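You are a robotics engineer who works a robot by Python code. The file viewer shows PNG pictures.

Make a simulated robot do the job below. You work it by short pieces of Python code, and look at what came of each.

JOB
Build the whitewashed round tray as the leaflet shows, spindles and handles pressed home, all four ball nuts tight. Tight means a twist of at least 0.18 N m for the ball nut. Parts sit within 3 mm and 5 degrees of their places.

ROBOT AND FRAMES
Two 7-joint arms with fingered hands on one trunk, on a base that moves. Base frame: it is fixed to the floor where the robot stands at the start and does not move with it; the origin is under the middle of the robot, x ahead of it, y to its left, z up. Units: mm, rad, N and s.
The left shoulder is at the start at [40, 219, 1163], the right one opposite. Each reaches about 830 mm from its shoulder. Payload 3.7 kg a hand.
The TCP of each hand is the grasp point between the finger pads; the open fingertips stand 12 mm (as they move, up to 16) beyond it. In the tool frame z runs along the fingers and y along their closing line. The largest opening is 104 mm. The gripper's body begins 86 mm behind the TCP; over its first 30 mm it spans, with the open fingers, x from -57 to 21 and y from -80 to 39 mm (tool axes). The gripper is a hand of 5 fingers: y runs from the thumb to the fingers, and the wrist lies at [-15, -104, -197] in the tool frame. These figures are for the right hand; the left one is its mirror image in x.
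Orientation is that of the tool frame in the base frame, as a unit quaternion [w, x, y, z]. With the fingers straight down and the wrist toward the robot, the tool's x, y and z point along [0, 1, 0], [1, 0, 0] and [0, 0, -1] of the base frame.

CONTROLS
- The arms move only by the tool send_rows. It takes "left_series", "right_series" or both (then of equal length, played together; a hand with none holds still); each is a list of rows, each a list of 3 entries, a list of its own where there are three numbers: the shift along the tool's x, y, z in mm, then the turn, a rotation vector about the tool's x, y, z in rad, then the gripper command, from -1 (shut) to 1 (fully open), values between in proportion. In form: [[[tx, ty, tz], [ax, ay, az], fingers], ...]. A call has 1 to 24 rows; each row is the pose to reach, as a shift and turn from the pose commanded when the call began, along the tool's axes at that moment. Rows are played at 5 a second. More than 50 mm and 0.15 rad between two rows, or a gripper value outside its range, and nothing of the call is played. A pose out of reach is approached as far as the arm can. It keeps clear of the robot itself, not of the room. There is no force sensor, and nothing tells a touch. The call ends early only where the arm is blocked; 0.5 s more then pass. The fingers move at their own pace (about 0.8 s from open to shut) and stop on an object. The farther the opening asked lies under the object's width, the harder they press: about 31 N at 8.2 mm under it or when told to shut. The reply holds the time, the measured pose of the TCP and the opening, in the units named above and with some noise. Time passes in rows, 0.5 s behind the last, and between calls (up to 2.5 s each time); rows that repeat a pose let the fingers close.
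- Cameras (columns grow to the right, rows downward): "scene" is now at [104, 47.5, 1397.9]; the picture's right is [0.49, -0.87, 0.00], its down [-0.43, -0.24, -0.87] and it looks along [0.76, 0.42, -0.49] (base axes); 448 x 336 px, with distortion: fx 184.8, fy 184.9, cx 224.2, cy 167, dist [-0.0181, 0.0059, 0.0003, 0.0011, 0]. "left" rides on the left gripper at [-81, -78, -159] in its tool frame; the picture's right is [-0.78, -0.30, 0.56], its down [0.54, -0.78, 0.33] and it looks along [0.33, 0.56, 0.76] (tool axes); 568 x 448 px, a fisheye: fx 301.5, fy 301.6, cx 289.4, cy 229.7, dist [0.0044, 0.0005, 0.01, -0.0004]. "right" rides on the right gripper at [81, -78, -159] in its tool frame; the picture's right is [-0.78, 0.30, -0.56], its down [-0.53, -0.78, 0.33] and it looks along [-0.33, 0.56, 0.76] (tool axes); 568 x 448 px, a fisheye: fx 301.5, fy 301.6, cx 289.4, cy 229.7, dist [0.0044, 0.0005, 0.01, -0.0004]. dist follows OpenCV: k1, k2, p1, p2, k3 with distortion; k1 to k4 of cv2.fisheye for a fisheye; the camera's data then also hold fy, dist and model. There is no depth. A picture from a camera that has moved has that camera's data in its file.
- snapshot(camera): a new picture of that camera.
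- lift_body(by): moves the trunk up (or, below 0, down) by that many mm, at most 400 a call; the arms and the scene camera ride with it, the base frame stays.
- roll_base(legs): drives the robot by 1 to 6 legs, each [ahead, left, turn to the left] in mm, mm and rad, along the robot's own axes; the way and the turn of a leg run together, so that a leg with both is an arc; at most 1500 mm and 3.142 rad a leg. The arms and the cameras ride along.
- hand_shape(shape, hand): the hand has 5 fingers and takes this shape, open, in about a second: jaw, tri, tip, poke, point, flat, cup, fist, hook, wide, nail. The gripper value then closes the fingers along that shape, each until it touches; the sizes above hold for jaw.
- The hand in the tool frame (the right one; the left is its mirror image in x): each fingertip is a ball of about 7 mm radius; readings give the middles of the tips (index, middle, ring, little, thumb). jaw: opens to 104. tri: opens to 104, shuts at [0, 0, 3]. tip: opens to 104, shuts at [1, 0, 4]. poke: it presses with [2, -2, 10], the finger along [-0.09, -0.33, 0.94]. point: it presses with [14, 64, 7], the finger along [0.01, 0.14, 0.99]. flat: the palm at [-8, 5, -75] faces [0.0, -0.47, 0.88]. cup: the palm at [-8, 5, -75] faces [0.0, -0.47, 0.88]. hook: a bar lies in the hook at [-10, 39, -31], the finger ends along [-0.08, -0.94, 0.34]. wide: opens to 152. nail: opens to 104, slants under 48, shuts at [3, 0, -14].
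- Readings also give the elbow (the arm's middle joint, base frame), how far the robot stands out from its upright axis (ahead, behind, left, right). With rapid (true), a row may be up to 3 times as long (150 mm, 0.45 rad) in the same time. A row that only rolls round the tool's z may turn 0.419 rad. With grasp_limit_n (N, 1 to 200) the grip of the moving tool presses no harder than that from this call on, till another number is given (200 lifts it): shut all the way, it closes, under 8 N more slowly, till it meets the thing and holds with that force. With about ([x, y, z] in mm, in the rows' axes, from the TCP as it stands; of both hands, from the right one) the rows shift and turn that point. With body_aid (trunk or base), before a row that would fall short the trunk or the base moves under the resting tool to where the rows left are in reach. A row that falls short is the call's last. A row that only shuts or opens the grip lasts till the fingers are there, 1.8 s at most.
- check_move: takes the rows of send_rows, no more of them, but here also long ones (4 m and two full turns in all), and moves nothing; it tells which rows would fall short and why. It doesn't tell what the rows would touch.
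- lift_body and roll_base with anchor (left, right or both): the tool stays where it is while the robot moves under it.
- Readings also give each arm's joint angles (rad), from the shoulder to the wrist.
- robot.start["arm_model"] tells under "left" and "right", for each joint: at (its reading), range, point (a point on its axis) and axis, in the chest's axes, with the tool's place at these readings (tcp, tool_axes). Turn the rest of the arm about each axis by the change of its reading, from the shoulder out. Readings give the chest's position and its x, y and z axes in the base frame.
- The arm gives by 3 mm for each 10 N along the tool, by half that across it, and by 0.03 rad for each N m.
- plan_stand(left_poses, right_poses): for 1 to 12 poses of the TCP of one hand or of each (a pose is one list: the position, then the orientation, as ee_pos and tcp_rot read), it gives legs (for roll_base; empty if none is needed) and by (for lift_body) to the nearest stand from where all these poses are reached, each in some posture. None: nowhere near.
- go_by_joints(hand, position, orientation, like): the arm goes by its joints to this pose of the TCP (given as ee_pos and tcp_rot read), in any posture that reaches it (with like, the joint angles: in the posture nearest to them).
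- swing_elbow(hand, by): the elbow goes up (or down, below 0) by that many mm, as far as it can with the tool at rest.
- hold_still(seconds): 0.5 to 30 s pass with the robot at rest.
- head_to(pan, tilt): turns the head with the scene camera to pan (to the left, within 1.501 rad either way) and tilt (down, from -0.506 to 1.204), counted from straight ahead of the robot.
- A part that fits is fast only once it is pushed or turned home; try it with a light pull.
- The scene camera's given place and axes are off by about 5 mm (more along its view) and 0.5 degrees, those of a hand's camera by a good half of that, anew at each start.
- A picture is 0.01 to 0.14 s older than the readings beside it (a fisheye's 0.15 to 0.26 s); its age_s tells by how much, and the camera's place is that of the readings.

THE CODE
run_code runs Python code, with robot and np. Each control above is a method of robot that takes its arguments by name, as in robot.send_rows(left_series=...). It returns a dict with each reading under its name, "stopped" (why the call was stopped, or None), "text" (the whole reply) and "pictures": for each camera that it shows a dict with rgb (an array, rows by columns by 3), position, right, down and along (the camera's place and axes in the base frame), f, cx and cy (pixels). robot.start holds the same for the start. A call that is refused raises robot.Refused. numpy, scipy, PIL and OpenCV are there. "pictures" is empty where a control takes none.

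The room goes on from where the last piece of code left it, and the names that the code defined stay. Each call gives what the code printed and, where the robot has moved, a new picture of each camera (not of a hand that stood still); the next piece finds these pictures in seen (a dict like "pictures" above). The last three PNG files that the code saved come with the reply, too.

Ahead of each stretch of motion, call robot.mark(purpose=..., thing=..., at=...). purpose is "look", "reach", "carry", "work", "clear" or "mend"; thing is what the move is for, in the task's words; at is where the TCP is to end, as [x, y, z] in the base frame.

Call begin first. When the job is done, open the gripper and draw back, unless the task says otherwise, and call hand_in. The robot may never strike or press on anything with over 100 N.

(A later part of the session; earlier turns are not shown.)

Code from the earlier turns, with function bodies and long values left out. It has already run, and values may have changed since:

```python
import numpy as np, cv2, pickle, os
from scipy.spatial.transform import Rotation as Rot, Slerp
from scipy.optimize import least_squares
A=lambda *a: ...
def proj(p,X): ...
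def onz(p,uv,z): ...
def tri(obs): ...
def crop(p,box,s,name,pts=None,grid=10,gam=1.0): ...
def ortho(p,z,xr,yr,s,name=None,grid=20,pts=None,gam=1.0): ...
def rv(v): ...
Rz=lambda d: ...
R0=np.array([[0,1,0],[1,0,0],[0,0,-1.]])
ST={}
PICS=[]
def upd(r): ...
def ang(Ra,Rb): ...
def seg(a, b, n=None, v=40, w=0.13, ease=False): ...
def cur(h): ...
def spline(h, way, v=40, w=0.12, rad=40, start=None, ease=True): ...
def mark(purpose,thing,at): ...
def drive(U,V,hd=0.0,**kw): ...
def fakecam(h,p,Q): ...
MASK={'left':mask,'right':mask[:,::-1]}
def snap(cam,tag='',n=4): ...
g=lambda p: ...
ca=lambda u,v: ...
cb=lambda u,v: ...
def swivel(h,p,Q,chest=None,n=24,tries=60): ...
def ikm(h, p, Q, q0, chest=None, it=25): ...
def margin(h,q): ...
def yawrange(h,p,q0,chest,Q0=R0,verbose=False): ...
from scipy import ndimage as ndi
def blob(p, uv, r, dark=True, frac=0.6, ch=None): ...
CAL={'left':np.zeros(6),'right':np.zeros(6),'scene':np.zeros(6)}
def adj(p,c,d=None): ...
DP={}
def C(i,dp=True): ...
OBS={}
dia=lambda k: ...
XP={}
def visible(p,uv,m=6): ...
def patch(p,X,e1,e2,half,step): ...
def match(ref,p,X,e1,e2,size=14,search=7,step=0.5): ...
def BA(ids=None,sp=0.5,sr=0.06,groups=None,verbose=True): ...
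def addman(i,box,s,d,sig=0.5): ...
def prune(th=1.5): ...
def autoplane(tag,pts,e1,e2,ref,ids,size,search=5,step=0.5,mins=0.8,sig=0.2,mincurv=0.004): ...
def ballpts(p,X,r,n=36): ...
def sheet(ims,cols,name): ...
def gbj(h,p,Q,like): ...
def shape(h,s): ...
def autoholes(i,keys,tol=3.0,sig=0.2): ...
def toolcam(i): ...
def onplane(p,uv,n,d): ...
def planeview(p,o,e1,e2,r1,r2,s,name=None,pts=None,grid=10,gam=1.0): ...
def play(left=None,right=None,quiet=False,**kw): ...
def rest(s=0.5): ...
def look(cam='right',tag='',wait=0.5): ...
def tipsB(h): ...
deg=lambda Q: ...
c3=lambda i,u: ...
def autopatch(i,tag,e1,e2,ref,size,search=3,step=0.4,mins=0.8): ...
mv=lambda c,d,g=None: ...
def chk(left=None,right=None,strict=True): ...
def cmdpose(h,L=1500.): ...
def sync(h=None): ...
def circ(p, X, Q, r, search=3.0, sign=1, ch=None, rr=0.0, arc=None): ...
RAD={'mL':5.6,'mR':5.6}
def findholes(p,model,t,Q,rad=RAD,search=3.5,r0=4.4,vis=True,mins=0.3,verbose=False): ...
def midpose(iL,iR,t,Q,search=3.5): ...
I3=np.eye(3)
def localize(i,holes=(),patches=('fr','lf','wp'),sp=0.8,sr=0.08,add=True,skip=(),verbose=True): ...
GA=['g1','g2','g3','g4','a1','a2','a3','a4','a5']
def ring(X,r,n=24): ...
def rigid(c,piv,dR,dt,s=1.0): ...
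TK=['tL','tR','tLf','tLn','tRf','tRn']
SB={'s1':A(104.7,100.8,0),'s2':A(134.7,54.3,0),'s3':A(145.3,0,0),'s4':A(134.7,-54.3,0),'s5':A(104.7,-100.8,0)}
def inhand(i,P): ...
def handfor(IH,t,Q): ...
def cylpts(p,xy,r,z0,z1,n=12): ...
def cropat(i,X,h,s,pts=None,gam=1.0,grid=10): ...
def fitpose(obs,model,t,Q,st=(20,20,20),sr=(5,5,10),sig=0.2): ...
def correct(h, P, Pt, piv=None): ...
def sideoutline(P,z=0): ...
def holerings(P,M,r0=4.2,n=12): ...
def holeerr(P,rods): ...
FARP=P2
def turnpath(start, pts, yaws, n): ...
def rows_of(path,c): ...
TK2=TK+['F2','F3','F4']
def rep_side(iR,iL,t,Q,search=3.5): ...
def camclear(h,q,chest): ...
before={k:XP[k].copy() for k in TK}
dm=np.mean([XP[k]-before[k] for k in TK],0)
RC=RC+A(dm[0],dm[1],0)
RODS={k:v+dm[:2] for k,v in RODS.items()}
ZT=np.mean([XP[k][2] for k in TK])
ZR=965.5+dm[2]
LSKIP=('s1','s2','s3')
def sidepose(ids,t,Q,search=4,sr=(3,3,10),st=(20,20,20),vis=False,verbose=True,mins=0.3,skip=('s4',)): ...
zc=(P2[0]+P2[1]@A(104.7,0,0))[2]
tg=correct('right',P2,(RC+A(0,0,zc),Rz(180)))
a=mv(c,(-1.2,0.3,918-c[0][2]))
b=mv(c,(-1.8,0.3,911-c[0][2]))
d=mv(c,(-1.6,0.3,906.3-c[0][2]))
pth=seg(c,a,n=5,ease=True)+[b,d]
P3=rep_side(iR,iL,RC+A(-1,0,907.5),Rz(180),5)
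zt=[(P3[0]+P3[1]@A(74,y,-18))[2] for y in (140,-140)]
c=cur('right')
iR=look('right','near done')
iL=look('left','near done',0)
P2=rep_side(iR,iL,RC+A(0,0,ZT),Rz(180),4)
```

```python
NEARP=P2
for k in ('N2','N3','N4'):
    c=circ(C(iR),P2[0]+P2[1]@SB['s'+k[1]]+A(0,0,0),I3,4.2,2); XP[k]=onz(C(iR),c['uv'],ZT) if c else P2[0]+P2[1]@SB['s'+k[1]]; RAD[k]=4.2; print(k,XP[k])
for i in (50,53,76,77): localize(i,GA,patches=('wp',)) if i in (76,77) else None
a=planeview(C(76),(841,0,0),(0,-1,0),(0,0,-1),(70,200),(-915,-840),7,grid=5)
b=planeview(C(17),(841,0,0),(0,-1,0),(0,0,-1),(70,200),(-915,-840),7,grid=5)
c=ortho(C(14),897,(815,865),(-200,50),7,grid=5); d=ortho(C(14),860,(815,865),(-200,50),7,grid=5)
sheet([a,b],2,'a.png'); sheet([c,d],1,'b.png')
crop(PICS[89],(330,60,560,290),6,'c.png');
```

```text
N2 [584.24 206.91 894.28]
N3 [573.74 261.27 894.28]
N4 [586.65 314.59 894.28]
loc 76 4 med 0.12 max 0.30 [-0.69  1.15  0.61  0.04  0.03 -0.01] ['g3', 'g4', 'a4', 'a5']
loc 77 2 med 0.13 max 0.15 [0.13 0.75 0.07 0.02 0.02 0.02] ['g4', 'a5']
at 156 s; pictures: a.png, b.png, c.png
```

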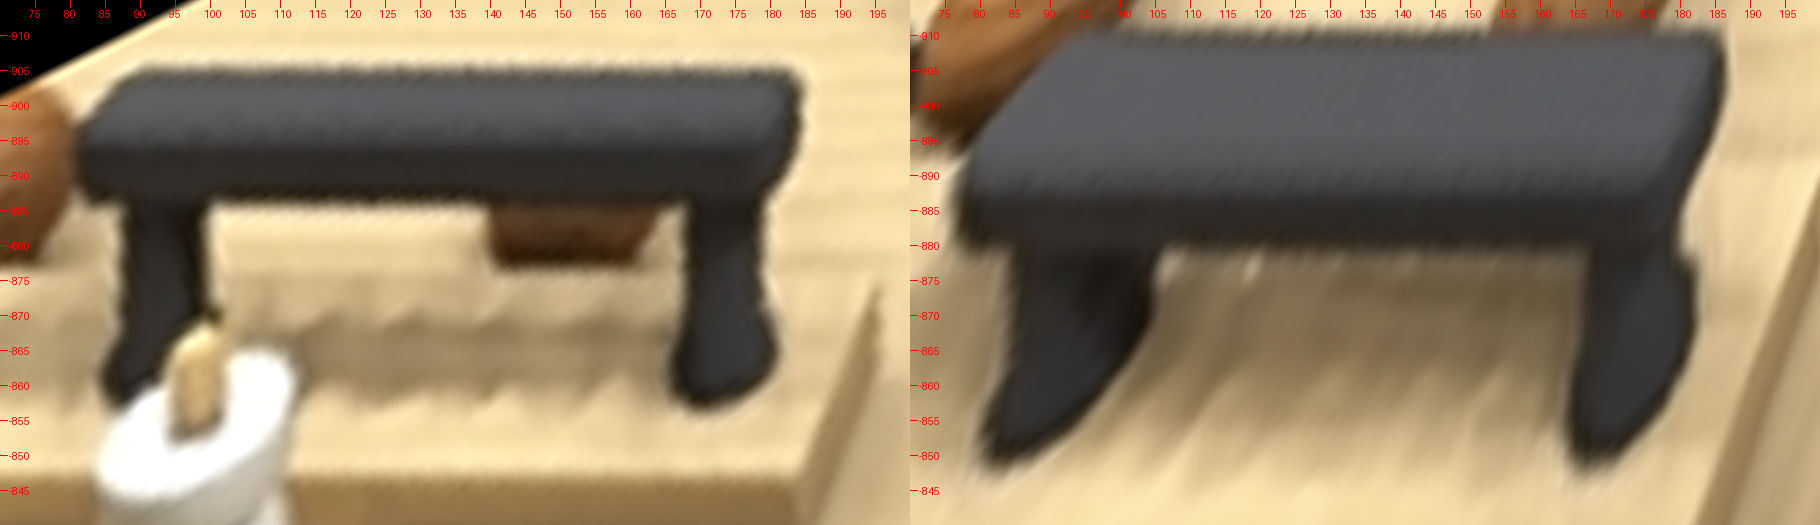

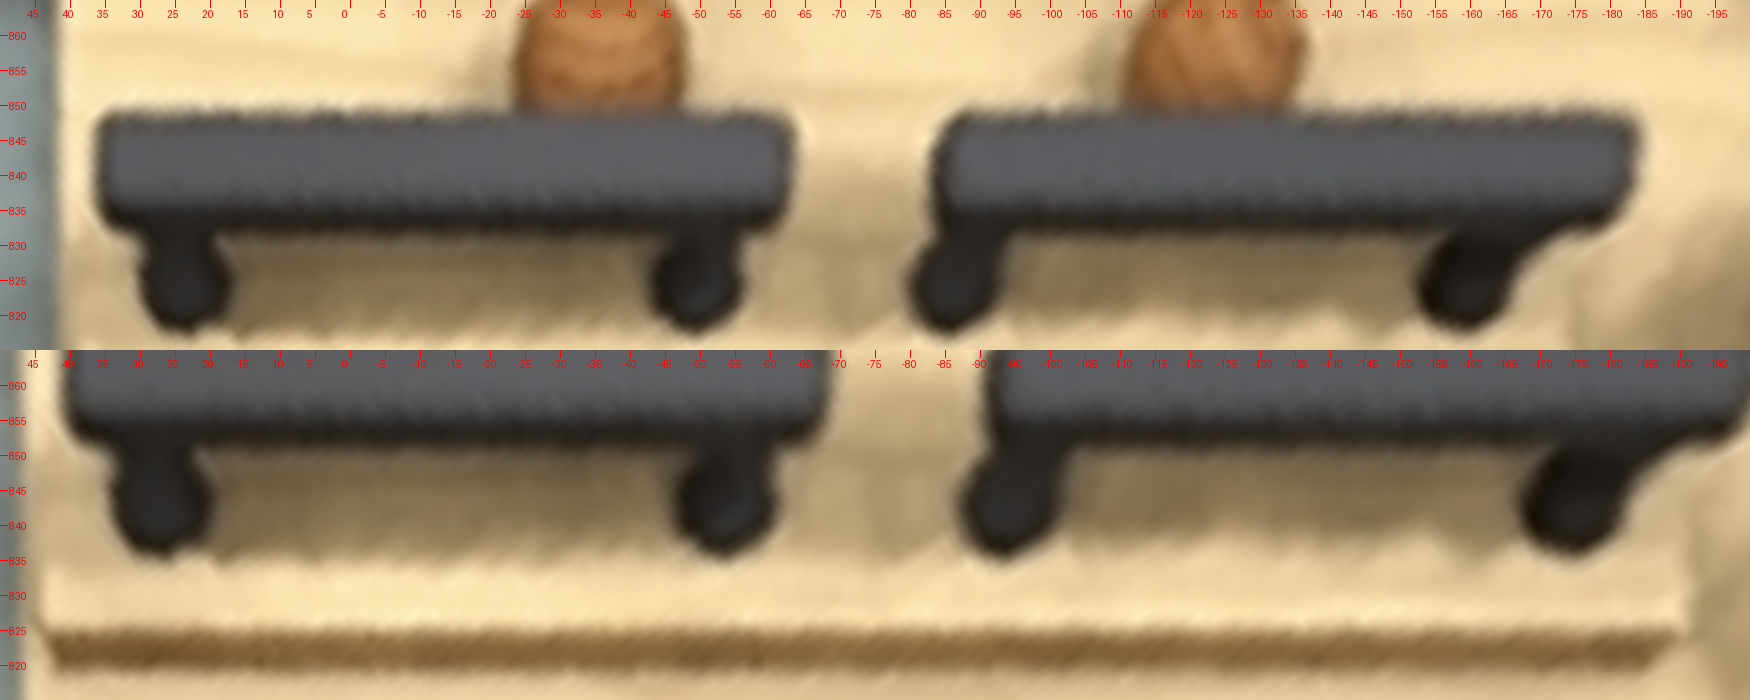

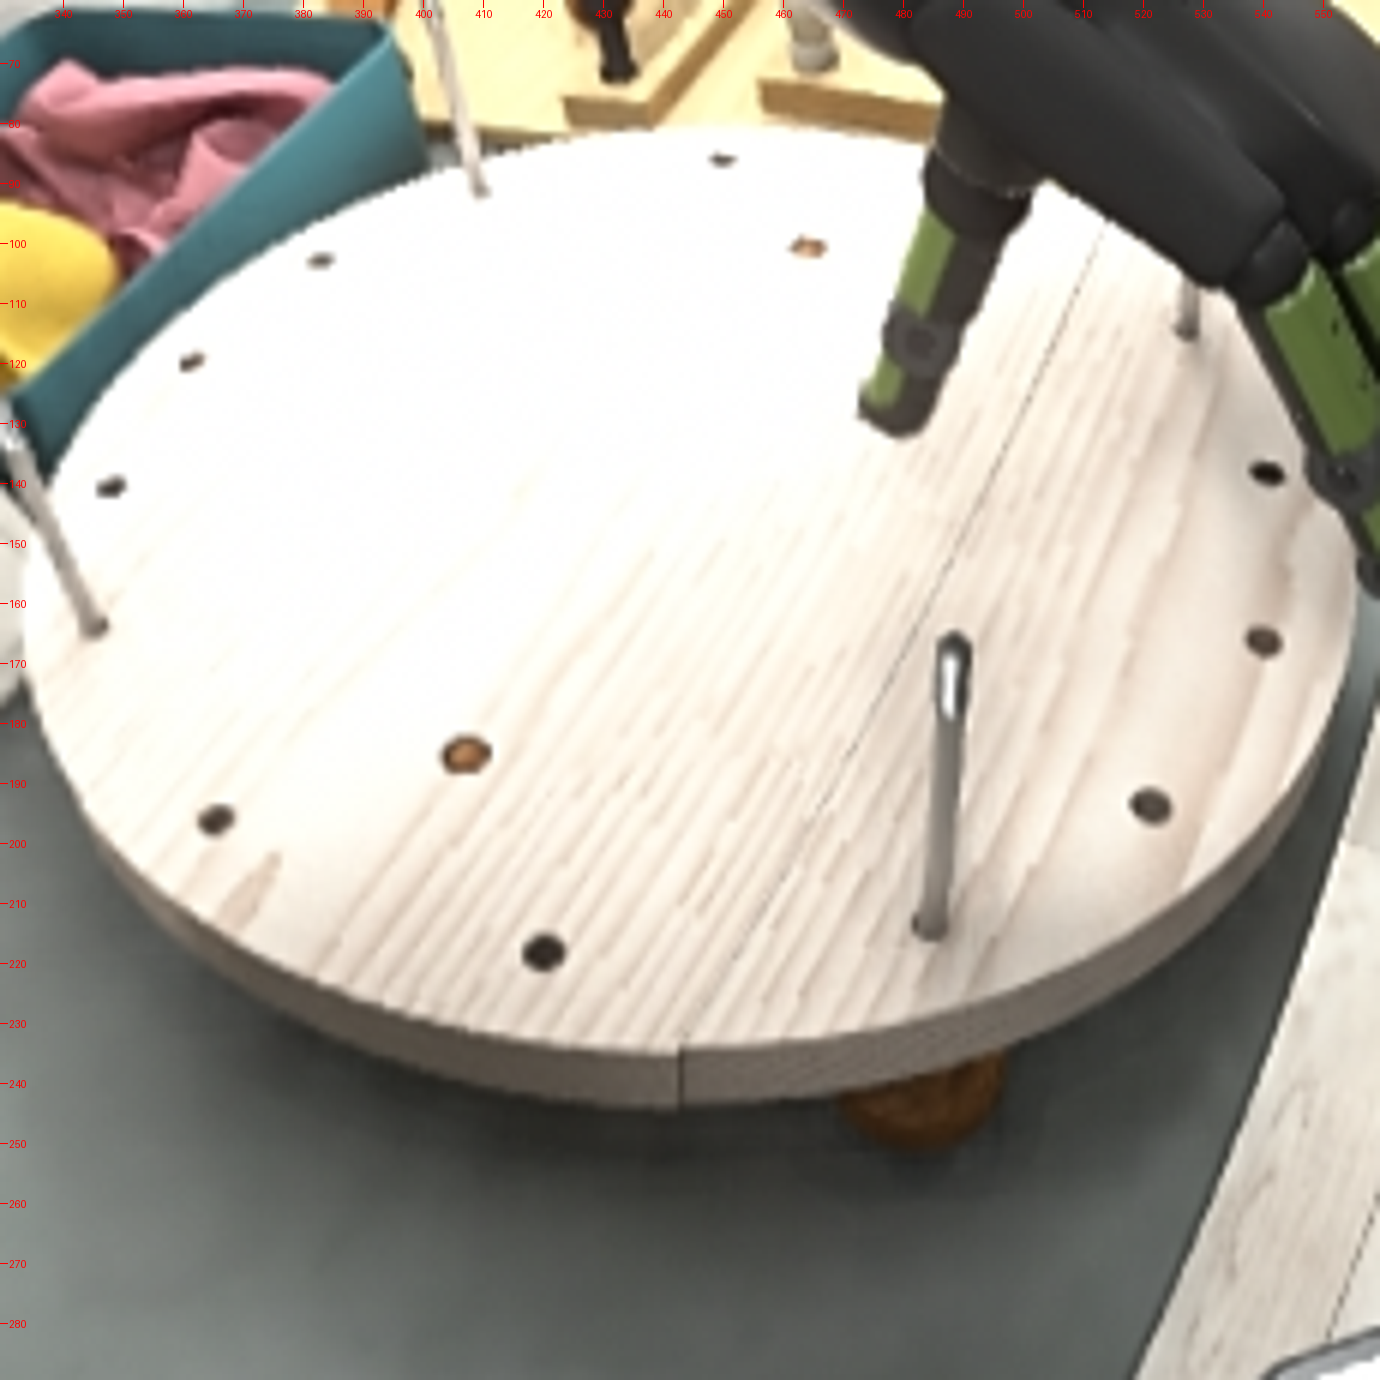

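```python
lib5=r'''
from scipy.spatial import ConvexHull
from matplotlib.path import Path as MPath
'''
try: exec(lib5)
except Exception as ex: print(ex)
lib5=r'''
from scipy.spatial import ConvexHull
def frus(prof,c=(0,0),n=28):
    a=np.linspace(0,2*np.pi,n,endpoint=False)
    return np.concatenate([np.stack([c[0]+r*np.cos(a),c[1]+r*np.sin(a),0*a+z],1) for r,z in prof])
_k=np.arange(200)+.5; _z=1-2*_k/200; _p=np.pi*(1+5**.5)*_k; SPH=np.stack([np.sqrt(1-_z*_z)*np.cos(_p),np.sqrt(1-_z*_z)*np.sin(_p),_z],1)
def rbox(c,h,r): return A(c)+np.sign(SPH)*(A(h)-r)+SPH*r
def contour(p,pieces,step=1.5,use=None,occ=()):
    UV=[proj(p,v) for v in pieces]; Hs=[ConvexHull(u) for u in UV]; out=[]
    OH=[ConvexHull(proj(p,v)) for v in occ]
    for k,(u,h) in enumerate(zip(UV,Hs)):
        if use is not None and k not in use: continue
        vs=h.vertices; acc=0
        for i,j in zip(vs,np.roll(vs,-1)):
            L=np.linalg.norm(u[j]-u[i]); d=(u[j]-u[i])/(L+1e-9); nrm=A(d[1],-d[0])
            while acc<L:
                t=acc/L; q=proj(p,pieces[k][i]*(1-t)+pieces[k][j]*t); acc+=step
                if any((Hs[m].equations[:,:2]@(q+nrm*1.0)+Hs[m].equations[:,2]).max()<0 for m in range(len(Hs)) if m!=k): continue
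                if any((o.equations[:,:2]@q+o.equations[:,2]).max()<2 for o in OH): continue
                out.append((k,i,j,t,q[0],q[1],nrm[0],nrm[1]))
            acc-=L
    return np.array(out).reshape(-1,8)
def edges(p,ct,rng_=3.0,feat=None,pol=0,minG=8,mask=None):
    img=p['rgb'].astype(np.float32); F=np.sqrt(img*255) if feat is None else feat(img)
    if F.ndim==2: F=F[...,None]
    s=np.arange(-rng_-1,rng_+1.01,0.2); P=ct[:,None,4:6]+ct[:,None,6:8]*s[None,:,None]; T=np.stack([-ct[:,7],ct[:,6]],1)[:,None]
    pr=np.stack([np.mean([ndi.map_coordinates(F[...,c],[(P+T*o)[...,1],(P+T*o)[...,0]],order=1,mode='nearest') for o in(-.7,0,.7)],0) for c in range(F.shape[2])],-1)
    g=np.gradient(ndi.gaussian_filter1d(pr,2,axis=1),0.2,axis=1); G=np.clip(pol*g.mean(2),0,None) if pol else np.sqrt((g**2).mean(2))
    pk=np.zeros_like(G,bool); pk[:,1:-1]=(G[:,1:-1]>=G[:,:-2])&(G[:,1:-1]>=G[:,2:]); W=G*pk*np.exp(-.5*(s/(rng_*.8))**2)*(np.abs(s)<=rng_); k=W.argmax(1); st=G[np.arange(len(k)),k]
    w=np.clip(G-0.6*st[:,None],0,None)*(np.abs(s[None]-s[k][:,None])<1.1); e=(w*s).sum(1)/(w.sum(1)+1e-9)
    H_,W_=img.shape[:2]; ok=(W.max(1)>0)&(st>minG)&(ct[:,4]>4)&(ct[:,4]<W_-5)&(ct[:,5]>4)&(ct[:,5]<H_-5)
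    if p['cam']!='scene': ok&=np.hypot(ct[:,4]-289,ct[:,5]-230)<328
    if mask is not None: ok[ok]=mask[ct[ok,5].round().astype(int),ct[ok,4].round().astype(int)]==0
    return e,ok
def fitsil(model,x0,sd0,cams,ranges=(4,3,2,1.5),use=None,masks=None,occ=(),sig=0.35,verbose=True,**ek):
    # model(x) -> list of convex vertex sets in bench coordinates
    x0=A(x0); x=x0.copy(); sd0=A(sd0)
    for rg in ranges:
        pcs=model(x); D=[]
        for n,p in enumerate(cams):
            ct=contour(p,pcs,use=use,occ=occ)
            if len(ct)==0: continue
            e,ok=edges(p,ct,rg,mask=None if masks is None else masks[n],**ek); ct=ct[ok]; D.append((p,ct,ct[:,4:6]+ct[:,6:8]*e[ok,None]))
        off=np.r_[0,np.cumsum([len(v) for v in pcs])]
        def f(x):
            V=np.concatenate(model(x)); o=[(x-x0)/sd0]
            for p,ct,tg in D:
                if len(ct)==0: continue
                b=off[ct[:,0].astype(int)]; X=V[b+ct[:,1].astype(int)]*(1-ct[:,3:4])+V[b+ct[:,2].astype(int)]*ct[:,3:4]
                r=((proj(p,X)-tg)*ct[:,6:8]).sum(1)/sig; k=max(1.5,rg*.7); o.append(0.6*np.sign(r)*np.sqrt(k*k*np.log1p((r/k)**2)))
            return np.concatenate(o)
        s=least_squares(f,x,x_scale=np.minimum(sd0,1),max_nfev=15,diff_step=1e-6); x=s.x
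    sd=np.sqrt(np.diag(np.linalg.pinv(s.jac.T@s.jac))); r=np.abs(s.fun[len(x):])/0.6*sig
    if verbose: print('fit',x,'sd',sd,'n',[len(d[1]) for d in D],'med %.2f'%np.median(r))
    return x,sd
def silcrop(i,pcs,s=8,pad=10,gam=0.8,extra=None,size=None):
    p=C(i); ct=contour(p,pcs,step=2.5); uv=ct[:,4:6]; lo=uv.min(0)-pad; hi=uv.max(0)+pad
    if size: s=max(2,int(size/(hi-lo).max()))
    return crop(PICS[i],(lo[0],lo[1],hi[0],hi[1]),s,None,pts=uv if extra is None else np.r_[uv,extra],gam=gam)
def place(pcs,t,Q): return [v@Q.T+t for v in pcs]
'''
open('lib5.py','w').write(lib5); exec(lib5)
def handle_pcs(s,peg=None):
    L,Wd,z0,z1,rr,rp,rf,hf=s
    o=[rbox((0,0,(z0+z1)/2),(L,Wd,(z1-z0)/2),rr)]
    for x in (-40,40): o+=[frus([(rp,hf),(rp,z0+1)],(x,0)),frus([(rf,0),(rf,1.5),(rp,hf)],(x,0))]
    if peg: o+=[frus([(3.0,-peg),(4,-peg+1.5),(4,0)],(x,0)) for x in (-40,40)]
    return o
def m2(x): return place(handle_pcs(x[5:]),A(x[0],x[1],x[4]),Rz(90))+place(handle_pcs(x[5:]),A(x[2],x[3],x[4]),Rz(90))
ids=[14,15,17,20,23,76,77,25,26,12,51]
lum=lambda im: np.sqrt(im.mean(2)*255)
x,sd=fitsil(m2,[842,-13.5,842,-133.5,861,49,7,28,38,3.5,5,7,6],[5]*5+[2,2,3,3,1,1,1,2],[C(i) for i in ids],masks=[MASK[PICS[i]['cam']] for i in ids],feat=lum,pol=1)
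HS=x[5:]; HPOS=[A(x[0],x[1],x[4]),A(x[2],x[3],x[4])]
sheet([silcrop(i,m2(x)[5:],size=560) for i in (14,17,20,76,23,51)],3,'a.png')
```

```text
No module named 'matplotlib'
fit [ 840.99  -13.42  841.02 -133.38  862.97   49.9     7.08   25.79   39.69    4.53    5.33    7.21    8.35] sd [0.04 0.06 0.05 0.05 0.1  0.12 0.11 0.17 0.17 0.35 0.04 0.05 0.32] n [253, 256, 211, 183, 232, 190, 91, 76, 274, 130, 209] med 0.12
at 156 s; pictures: a.png
```

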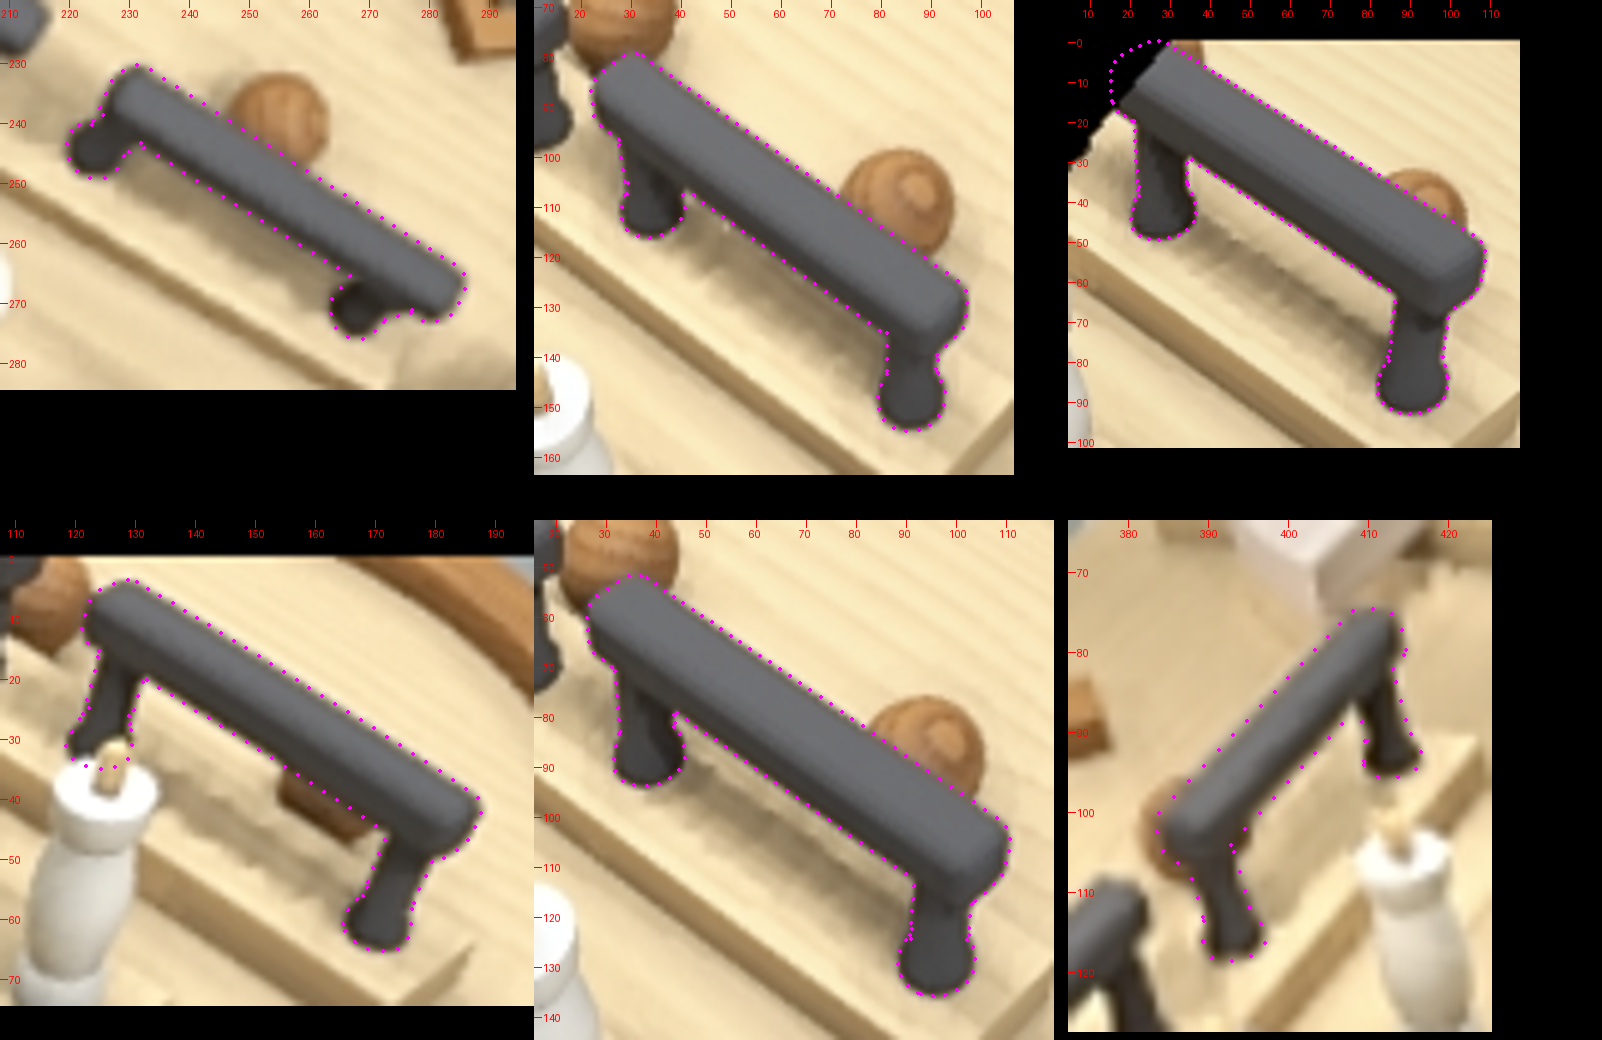

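```python
c=cur('right'); h=HPOS[0]
gopen=lambda w:-1+2*w/104.
pth=turnpath(c,[(600,255,1000),(730,130,1005),(h[0],h[1]+1,990),(h[0],h[1]+1,925)],[180,160,85,12,0],None)
n=len(pth); dR=Rot.from_matrix(R0@pth[-1][1].T).as_rotvec()
pth=[(p,rv(dR*(k+1)/n)@Q,1+(gopen(34)-1)*np.clip((k-3)/(n-8),0,1)) for k,(p,Q,g) in enumerate(pth)]
print(n); 
pth=turnpath(c,[(600,255,1000),(730,130,1005),(h[0],h[1]+1,990),(h[0],h[1]+1,925)],[180,162,88,16,0],24); n=24
pth=[(p,rv(dR*(k+1)/n)@Q,1+(gopen(34)-1)*np.clip((k-3)/(n-8),0,1)) for k,(p,Q,g) in enumerate(pth)]
print(max(ang(a[1],b[1]) for a,b in zip(pth,pth[1:])),max(np.linalg.norm(a[0]-b[0]) for a,b in zip(pth,pth[1:])))
chk(right=pth); mark('reach','first handle',pth[-1][0]); play(right=pth)
iR=look('right','over handle1')
HP_=handle_pcs(HS)
def posefit(pcs,t,Q,cams,st=(4,4,4),sr=(2,2,3),piv=(0,0,0),**kw):
    piv=A(piv); c0=t+Q@piv
    def m(x): R=rv(np.radians(x[3:]))@Q; return place(pcs,c0+x[:3]-R@piv,R)
    x,sd=fitsil(m,np.zeros(6),np.r_[st,sr],cams,**kw); R=rv(np.radians(x[3:]))@Q
    return c0+x[:3]-R@piv,R
Hp=posefit(HP_,h,Rz(90),[C(iR)],st=(3,3,.7),sr=(.3,.3,1),masks=[MASK['right']],feat=lum,pol=1); print(Hp[0],tipsB('right'))
silcrop(iR,place(HP_,*Hp),size=900,pad=40).save('a.png')
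```

```text
26
0.13672457229005663 29.683144455726804
right t=164.5 at [842.15 -13.07 923.1 ] err [ 1.16 -0.65 -1.9 ] rot [ 0.06 -0.09 -0.22] open 32.3 q [ 1.83  0.68 -2.17  1.62  1.09 -0.8   1.24]
pic 90 right over handle1
fit [-0.71 -0.91 -0.1   0.08 -0.02 -0.05] sd [0.25 0.16 0.55 0.22 0.21 0.18] n [137] med 0.09
[840.28 -14.33 862.86] [[866.47  -7.41 918.62]
 [865.61 -24.3  918.84]
 [867.23 -41.6  923.58]
 [868.86 -56.19 935.2 ]
 [816.95 -12.61 919.87]]
at 165 s; pictures: scene, right, a.png
```

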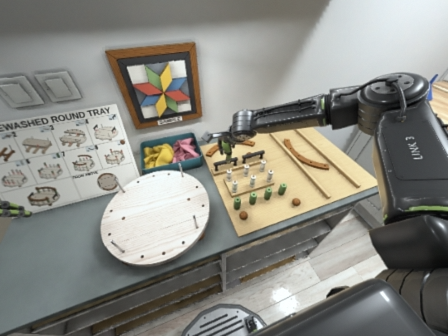

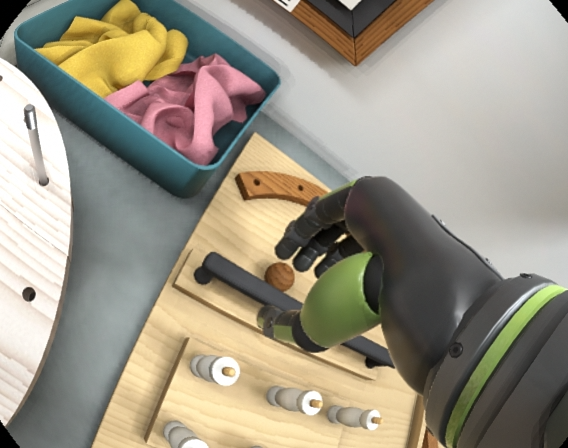

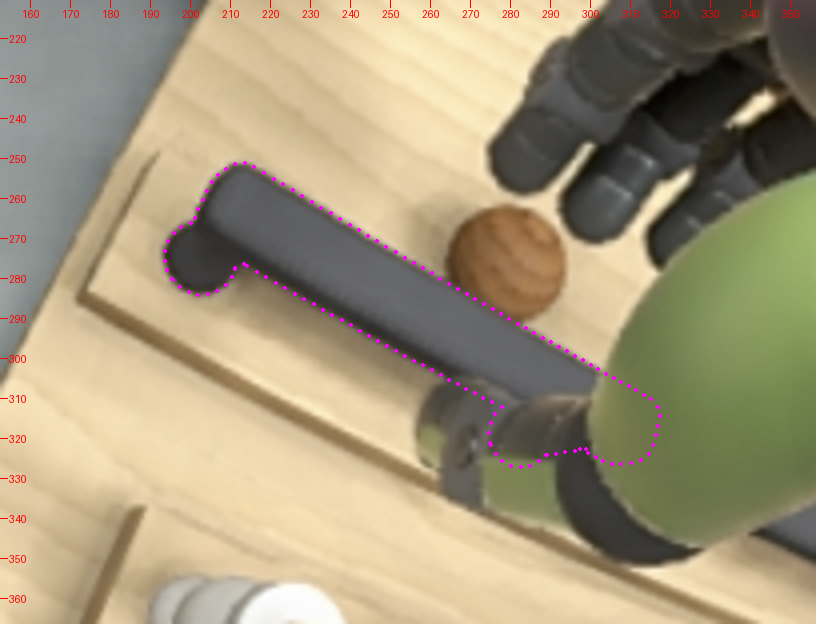

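```python
c=cur('right'); g=mv(c,(-1.3,-0.3,-25.5))
mark('reach','first handle',g[0]); play(right=[mv(c,(-1,-0.2,-13)),g,mv(g,(0,0,0),-1)])
print(ST['right_fingertips'])
c=cur('right'); mark('carry','first handle',c[0]+A(0,0,35)); play(right=[mv(c,(0,0,4)),mv(c,(0,0,12)),mv(c,(0,0,24)),mv(c,(0,0,35))])
iR=look('right','handle1 lifted'); print(ST['right_opening'],ST['right_fingertips'])
crop(PICS[iR],(150,200,380,380),6,'a.png',gam=.7);
```

```text
right t=167.0 at [840.   -12.24 899.9 ] err [0.31 0.48 0.4 ] rot [-0.09 -0.06 -0.06] open 7.1 q [ 1.77  0.67 -2.17  1.61  1.02 -0.78  1.28]
[[6.0, 10.0, 4.2], [-10.7, 10.5, 3.8], [-28.2, 10.0, 0.6], [-42.0, 7.8, -11.8], [0.7, -13.3, 2.7]]
right t=168.3 at [840.97 -13.36 934.4 ] err [ 1.27 -0.64 -0.1 ] rot [-0.    0.   -0.06] open 4.8 q [ 1.84  0.69 -2.15  1.64  1.1  -0.81  1.23]
pic 91 right handle1 lifted
4.9 [[4.1, 13.7, 3.7], [-11.1, 10.0, 4.3], [-28.0, 6.0, -1.1], [-42.4, 7.0, -12.8], [3.8, -9.9, 3.2]]
at 169 s; pictures: scene, right, a.png
```

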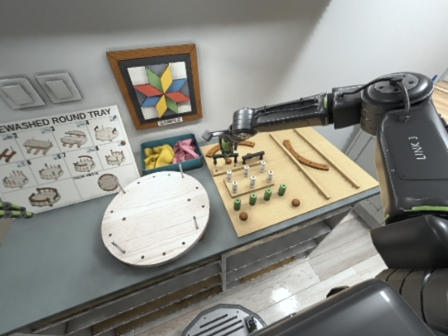

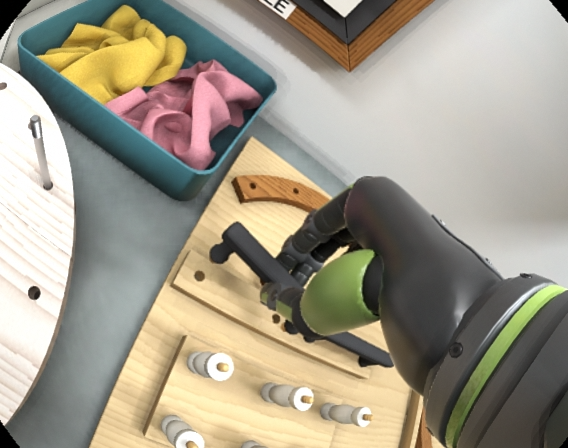

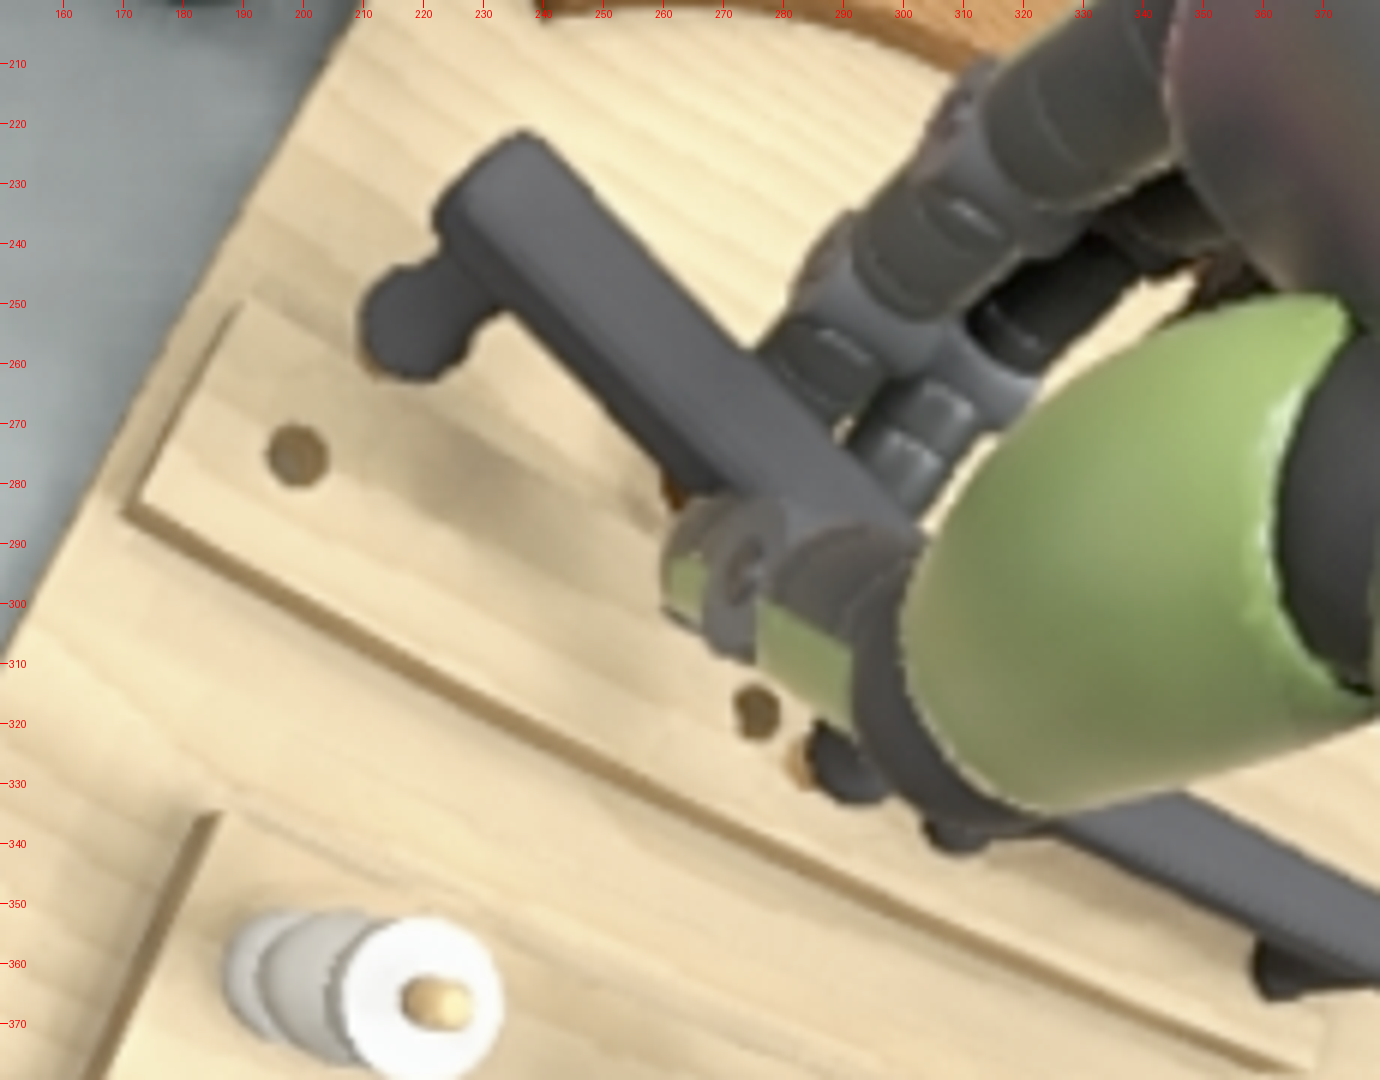

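```python
def handmask(i,poly):
    m=np.zeros((448,568),np.uint8); cv2.fillPoly(m,[np.array(poly,np.int32)],1); return m
MCL=handmask(0,[(272,259),(283,235),(310,205),(345,180),(380,172),(568,280),(568,448),(420,448),(385,330),(330,343),(300,337),(292,325),(262,306),(257,288),(268,280),(296,284),(288,272)])
t,Q=PICS[iR]['tcp']
Hp=posefit(HP_,t+A(0,0,-37),Rz(76),[C(iR)],st=(3,3,1.5),sr=(3,3,5),piv=(0,0,33),masks=[MCL],feat=lum,pol=1,ranges=(6,4,3,2,1.5)); print(Hp[0],deg(Hp[1]@Rz(-90)))
IH=inhand(iR,Hp); print(IH[0],IH[0]+IH[1]@A(0,0,33))
silcrop(iR,place(handle_pcs(HS,11),*Hp),size=1000,pad=15).save('a.png')
```

```text
fit [ 2.41  2.02  0.73  0.48  3.5  -1.62] sd [0.37 0.14 0.58 0.27 0.39 0.24] n [132] med 0.17
[841.17 -10.43 898.29] [  0.05   3.55 -15.62]
[ 2.32  0.4  36.21] [2.02 2.41 3.27]
at 169 s; pictures: a.png
```

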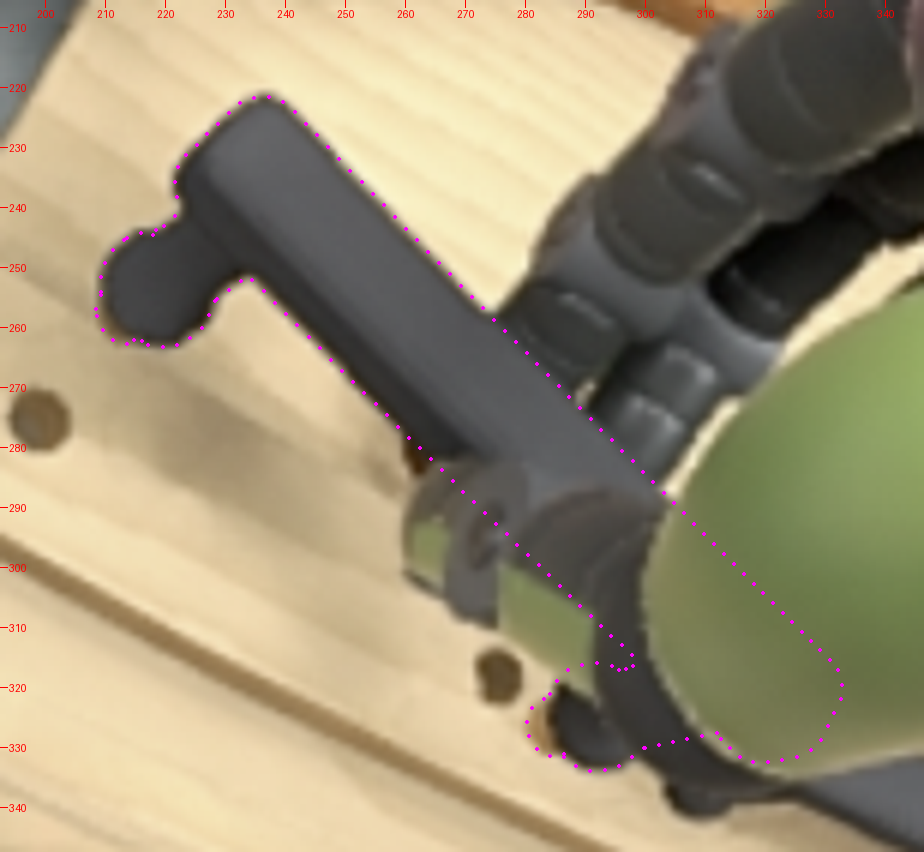

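```python
HL=(XP['tLf']+XP['tLn'])/2; HR=(XP['tRf']+XP['tRn'])/2; HL[2]=HR[2]=ZT
yawL=np.degrees(np.arctan2(*(XP['tLn']-XP['tLf'])[1::-1])); yawR=np.degrees(np.arctan2(*(XP['tRn']-XP['tRf'])[1::-1])); print(HL,HR,yawL,yawR)
ph,Qh=handfor(IH,HL+A(0,0,18),Rz(yawL)); c=cur('right')
def Qmix(Qa,Qb,s): return Qa@rv(Rot.from_matrix(Qa.T@Qb).as_rotvec()*s)
pth=spline('right',[((830,0,1025),Qmix(c[1],Qh,.12)),((ph[0],ph[1]-25,1025),Qmix(c[1],Qh,.88)),(ph,Qh)],v=40,w=0.135)
chk(right=pth+[mv(pth[-1],(0,0,-25))]); mark('carry','first handle',ph); play(right=pth)
iR=look('right','handle1 over'); iL=look('left','handle1 over',0)
TK3=TK+['F2','F3','F4','N2','N3','N4']
def locRL(iR,iL,keys=None):
    keys=keys or TK3
    localize(iR,keys,patches=('lf',)); localize(iL,keys,patches=('lf','wp'),add=False)
locRL(iR,iL)
t,Q=PICS[iR]['tcp']; Hp=(t+DP[iR][:3]+Q@IH[0],Q@IH[1])
Hp=posefit(HP_,*Hp,[C(iR),C(iL)],st=(3,3,3),sr=(3,3,5),piv=(0,0,33),masks=[MCL,None],feat=lum,pol=1,ranges=(5,4,3,2,1.5)); print(Hp[0],deg(Hp[1]@Rz(-180)))
HPP=handle_pcs(HS,11)
sheet([silcrop(j,place(HPP,*Hp),size=850,pad=25,extra=proj(C(j),np.r_[ring(XP['tLf'],4.15,10),ring(XP['tLn'],4.15,10)])) for j in (iR,iL)],2,'a.png')
```

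```text
[719.09 400.37 894.28] [718.71 124.13 894.28] 179.94234076554235 179.7182099987027
right t=172.6 at [720.23 397.6  946.3 ] err [-1.48 -0.79 -2.12] rot [ 0.07 -0.03 -0.11] open 3.7 q [ 1.48 -0.16 -1.59  0.89  2.07 -1.03 -0.97]
pic 92 right handle1 over
pic 93 left handle1 over
loc 92 5 med 0.32 max 2.64 [-1.59  0.03 -0.2   0.05 -0.03  0.1 ] ['tL', 'tLn', 'N4']
loc 93 33 med 0.05 max 2.14 [-0.15  0.15  0.67 -0.05 -0.1  -0.01] ['tR', 'tLf', 'tLn', 'tRf', 'N2', 'N3', 'N4']
fit [ 3.96  0.08 -3.06 -5.21  5.52  1.08] sd [0.2  0.18 0.21 0.79 0.4  0.28] n [20, 65] med 0.44
[717.6  396.9  909.59] [-5.27  5.49  0.89]
at 173 s; pictures: scene, right, a.png
```

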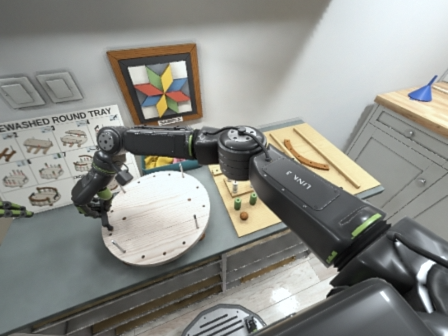

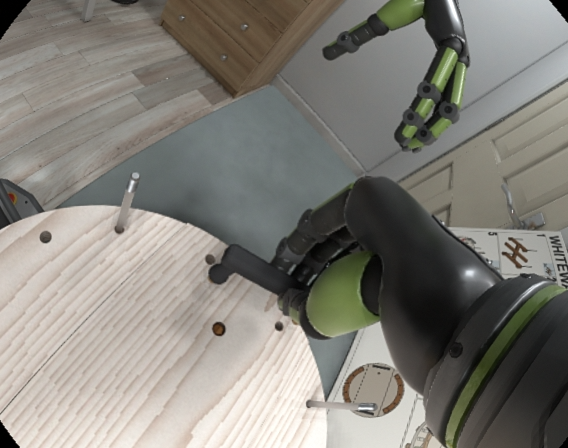

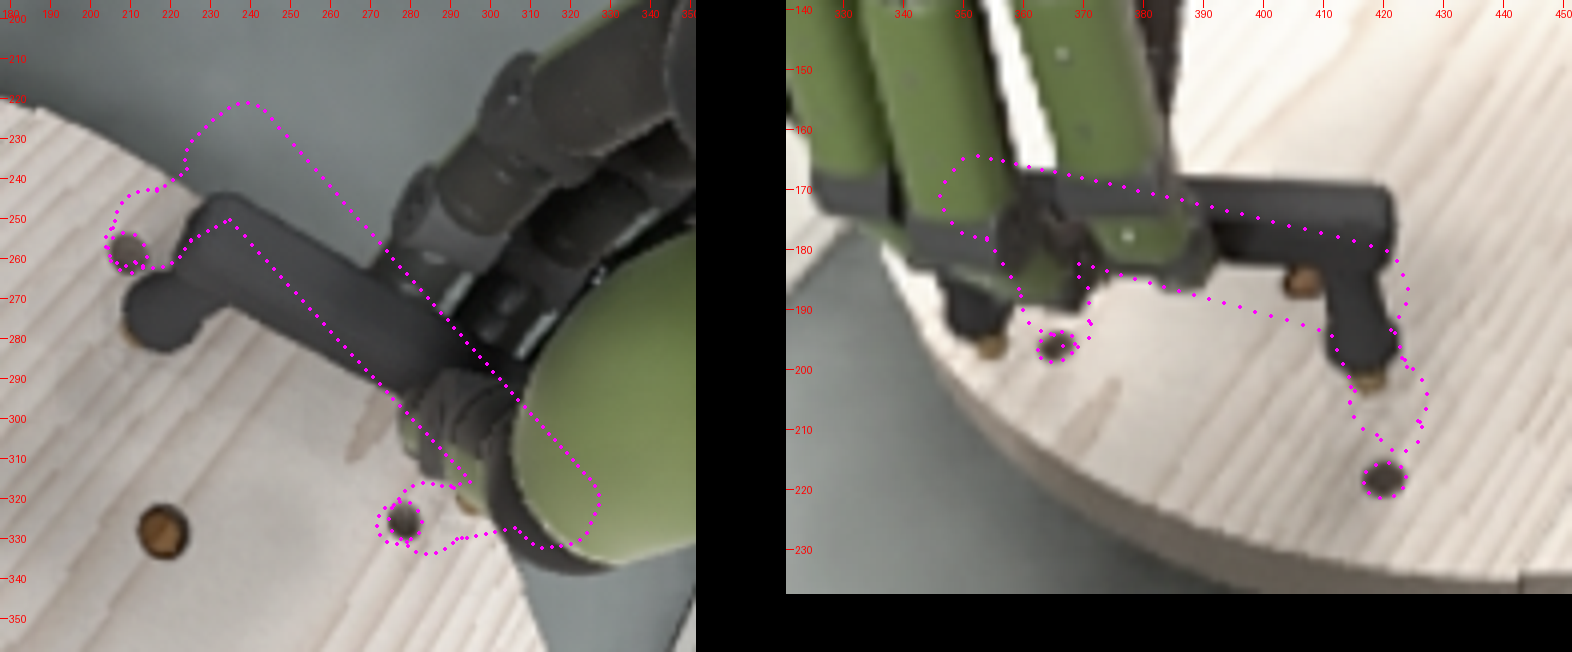

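```python
print(ST['right_opening'],ST['right_fingertips'])
def tri2(i,u,j,v): return tri([(C(i),u),(C(j),v)])
a=tri2(iR,(218,273.5),iL,(416.5,197)); b=tri2(iR,(295,321),iL,(354.5,196)); print(a,b)
d=a[0]-b[0]; yaw=np.degrees(np.arctan2(d[1],d[0])); print(yaw)
MCL2=handmask(0,[(268,263),(278,238),(310,205),(345,180),(380,172),(568,280),(568,448),(420,448),(385,330),(330,343),(300,337),(297,318),(280,312),(274,292),(290,285)])
Q0_=Rz(yaw); t0=a[0]-Q0_@A(40,0,1)
ML=handmask(0,[(300,100),(388,100),(388,168),(393,183),(385,190),(360,192),(358,184),(345,184),(300,184)])
Hp=posefit(HP_,t0,Q0_,[C(iR),C(iL)],st=(3,3,3),sr=(8,5,5),piv=(0,0,33),masks=[MCL2,ML],feat=lum,pol=1,ranges=(7,6,5,4,3,2,1.5)); print(Hp[0],deg(Hp[1]@Rz(-180)))
IH=inhand(iR,Hp); print(IH[0],IH[0]+IH[1]@A(0,0,33),deg(IH[1]@(R0.T@Rz(90)).T))
sheet([silcrop(j,place(HPP,*Hp),size=850,pad=25,gam=.6,extra=proj(C(j),np.r_[ring(XP['tLf'],4.15,10),ring(XP['tLn'],4.15,10)])) for j in (iR,iL)],2,'a.png')
```

```text
4.5 [[5.5, 8.3, 2.6], [-11.5, 8.2, 2.9], [-26.8, 6.4, -1.3], [-42.4, 7.0, -12.8], [-5.6, -8.0, 1.0]]
(array([689.45, 387.07, 912.25]), array([0.23, 0.14])) (array([766.82, 410.38, 902.06]), array([0.63, 0.42]))
-163.23184373814527
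fit [-0.44  0.76  1.46 -1.88 -0.62  0.91] sd [0.09 0.11 0.14 0.27 0.18 0.2 ] n [109, 93] med 0.14
[727.67 398.28 912.73] [-1.96 -0.34 17.68]
[-7.77 -3.96 35.67] [-8.01 -0.84  2.82] [ 5.41  0.52 -2.33]
at 173 s; pictures: a.png
```

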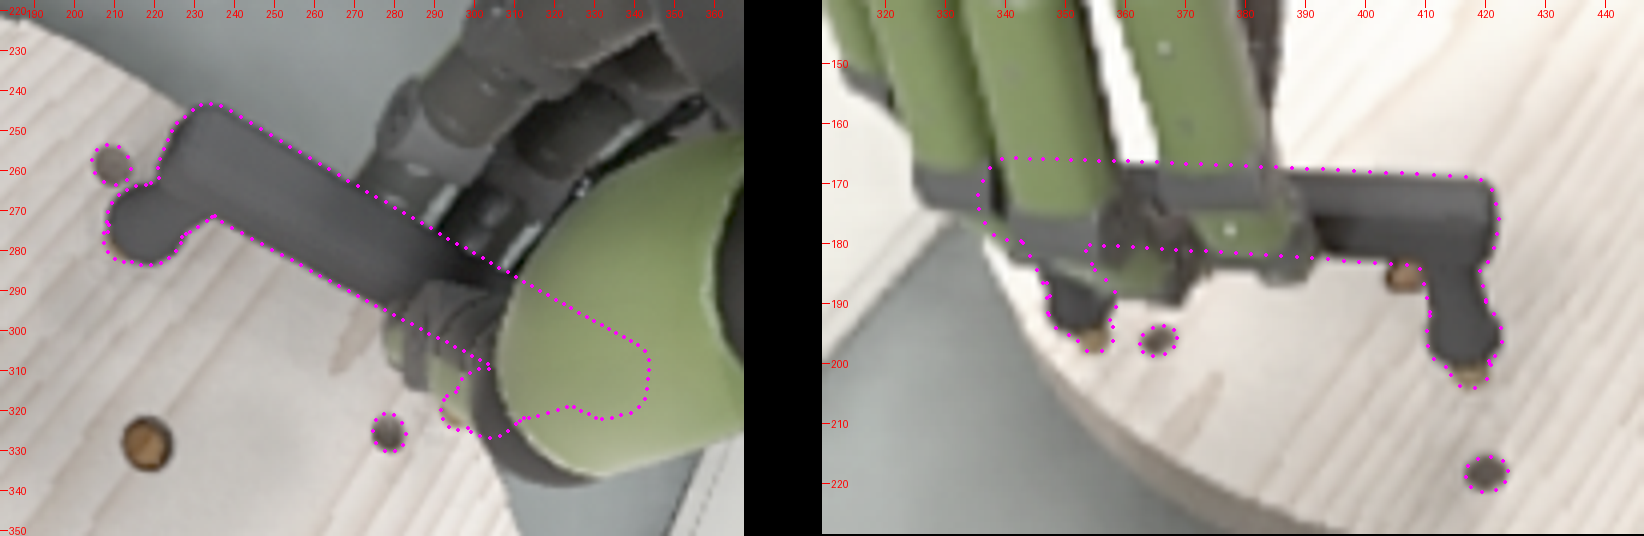

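```python
tg=correct('right',Hp,(HL+A(0,0,15),Rz(yawL))); pth=seg(cur('right'),tg,n=4,ease=True)
chk(right=pth); mark('carry','first handle',tg[0]); play(right=pth)
def handlepose(tag,IH,masks,ranges=(5,4,3,2,1.5),keys=('tLf','tLn')):
    global iR,iL
    iR=look('right',tag); iL=look('left',tag,0); locRL(iR,iL,[k for k in TK3 if k not in keys]); print(ST['right_fingertips'])
    t,Q=PICS[iR]['tcp']; Hp=(t+DP.get(iR,np.zeros(6))[:3]+Q@IH[0],Q@IH[1])
    Hp=posefit(HP_,*Hp,[C(iR),C(iL)],st=(3,3,3),sr=(5,5,5),piv=(0,0,33),masks=masks,feat=lum,pol=1,ranges=ranges); print(Hp[0],deg(Hp[1]@Rz(-180)))
    print('dowel tips - holes',[Hp[0]+Hp[1]@A(x,0,-11)-XP[k] for x,k in zip((-40,40),keys)])
    sheet([silcrop(j,place(HPP,*Hp),size=850,pad=25,gam=.6,extra=proj(C(j),np.r_[ring(XP[keys[0]],4.15,10),ring(XP[keys[1]],4.15,10)])) for j in (iR,iL)],2,'a.png')
    return Hp
ML=handmask(0,[(300,100),(400,100),(400,172),(402,190),(385,197),(368,197),(364,184),(345,184),(300,184)])
Hp=handlepose('handle1 at holes',IH,[MCL2,ML])
```

```text
right t=174.5 at [714.14 400.15 943.8 ] err [ 0.68 -0.9  -1.23] rot [-0.11 -0.12 -0.1 ] open 3.6 q [ 1.5  -0.05 -1.65  1.19  1.8  -0.77 -0.42]
pic 94 right handle1 at holes
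pic 95 left handle1 at holes
loc 94 12 med 0.12 max 1.58 [-0.43  0.32 -0.14  0.08 -0.06  0.08] ['tL', 'F2', 'N4']
loc 95 33 med 0.04 max 2.06 [-0.    0.06  0.59 -0.03 -0.08 -0.01] ['tR', 'tRf', 'tRn', 'N2', 'N3', 'N4']
[[7.9, 8.9, 3.0], [-11.5, 8.2, 2.9], [-27.9, 7.3, -0.8], [-42.4, 7.0, -12.8], [-0.2, -8.3, 2.0]]
fit [ -3.28   5.56  -0.21 -12.85  -1.36  -0.75] sd [0.32 0.23 0.23 0.66 0.36 0.35] n [32, 47] med 0.44
[719.13 397.68 908.67] [-12.88  -1.37  -0.76]
dowel tips - holes [array([ 0.14, -5.52,  4.48]), array([ 0.43, -4.77,  2.69])]
at 175 s; pictures: scene, right, a.png
```

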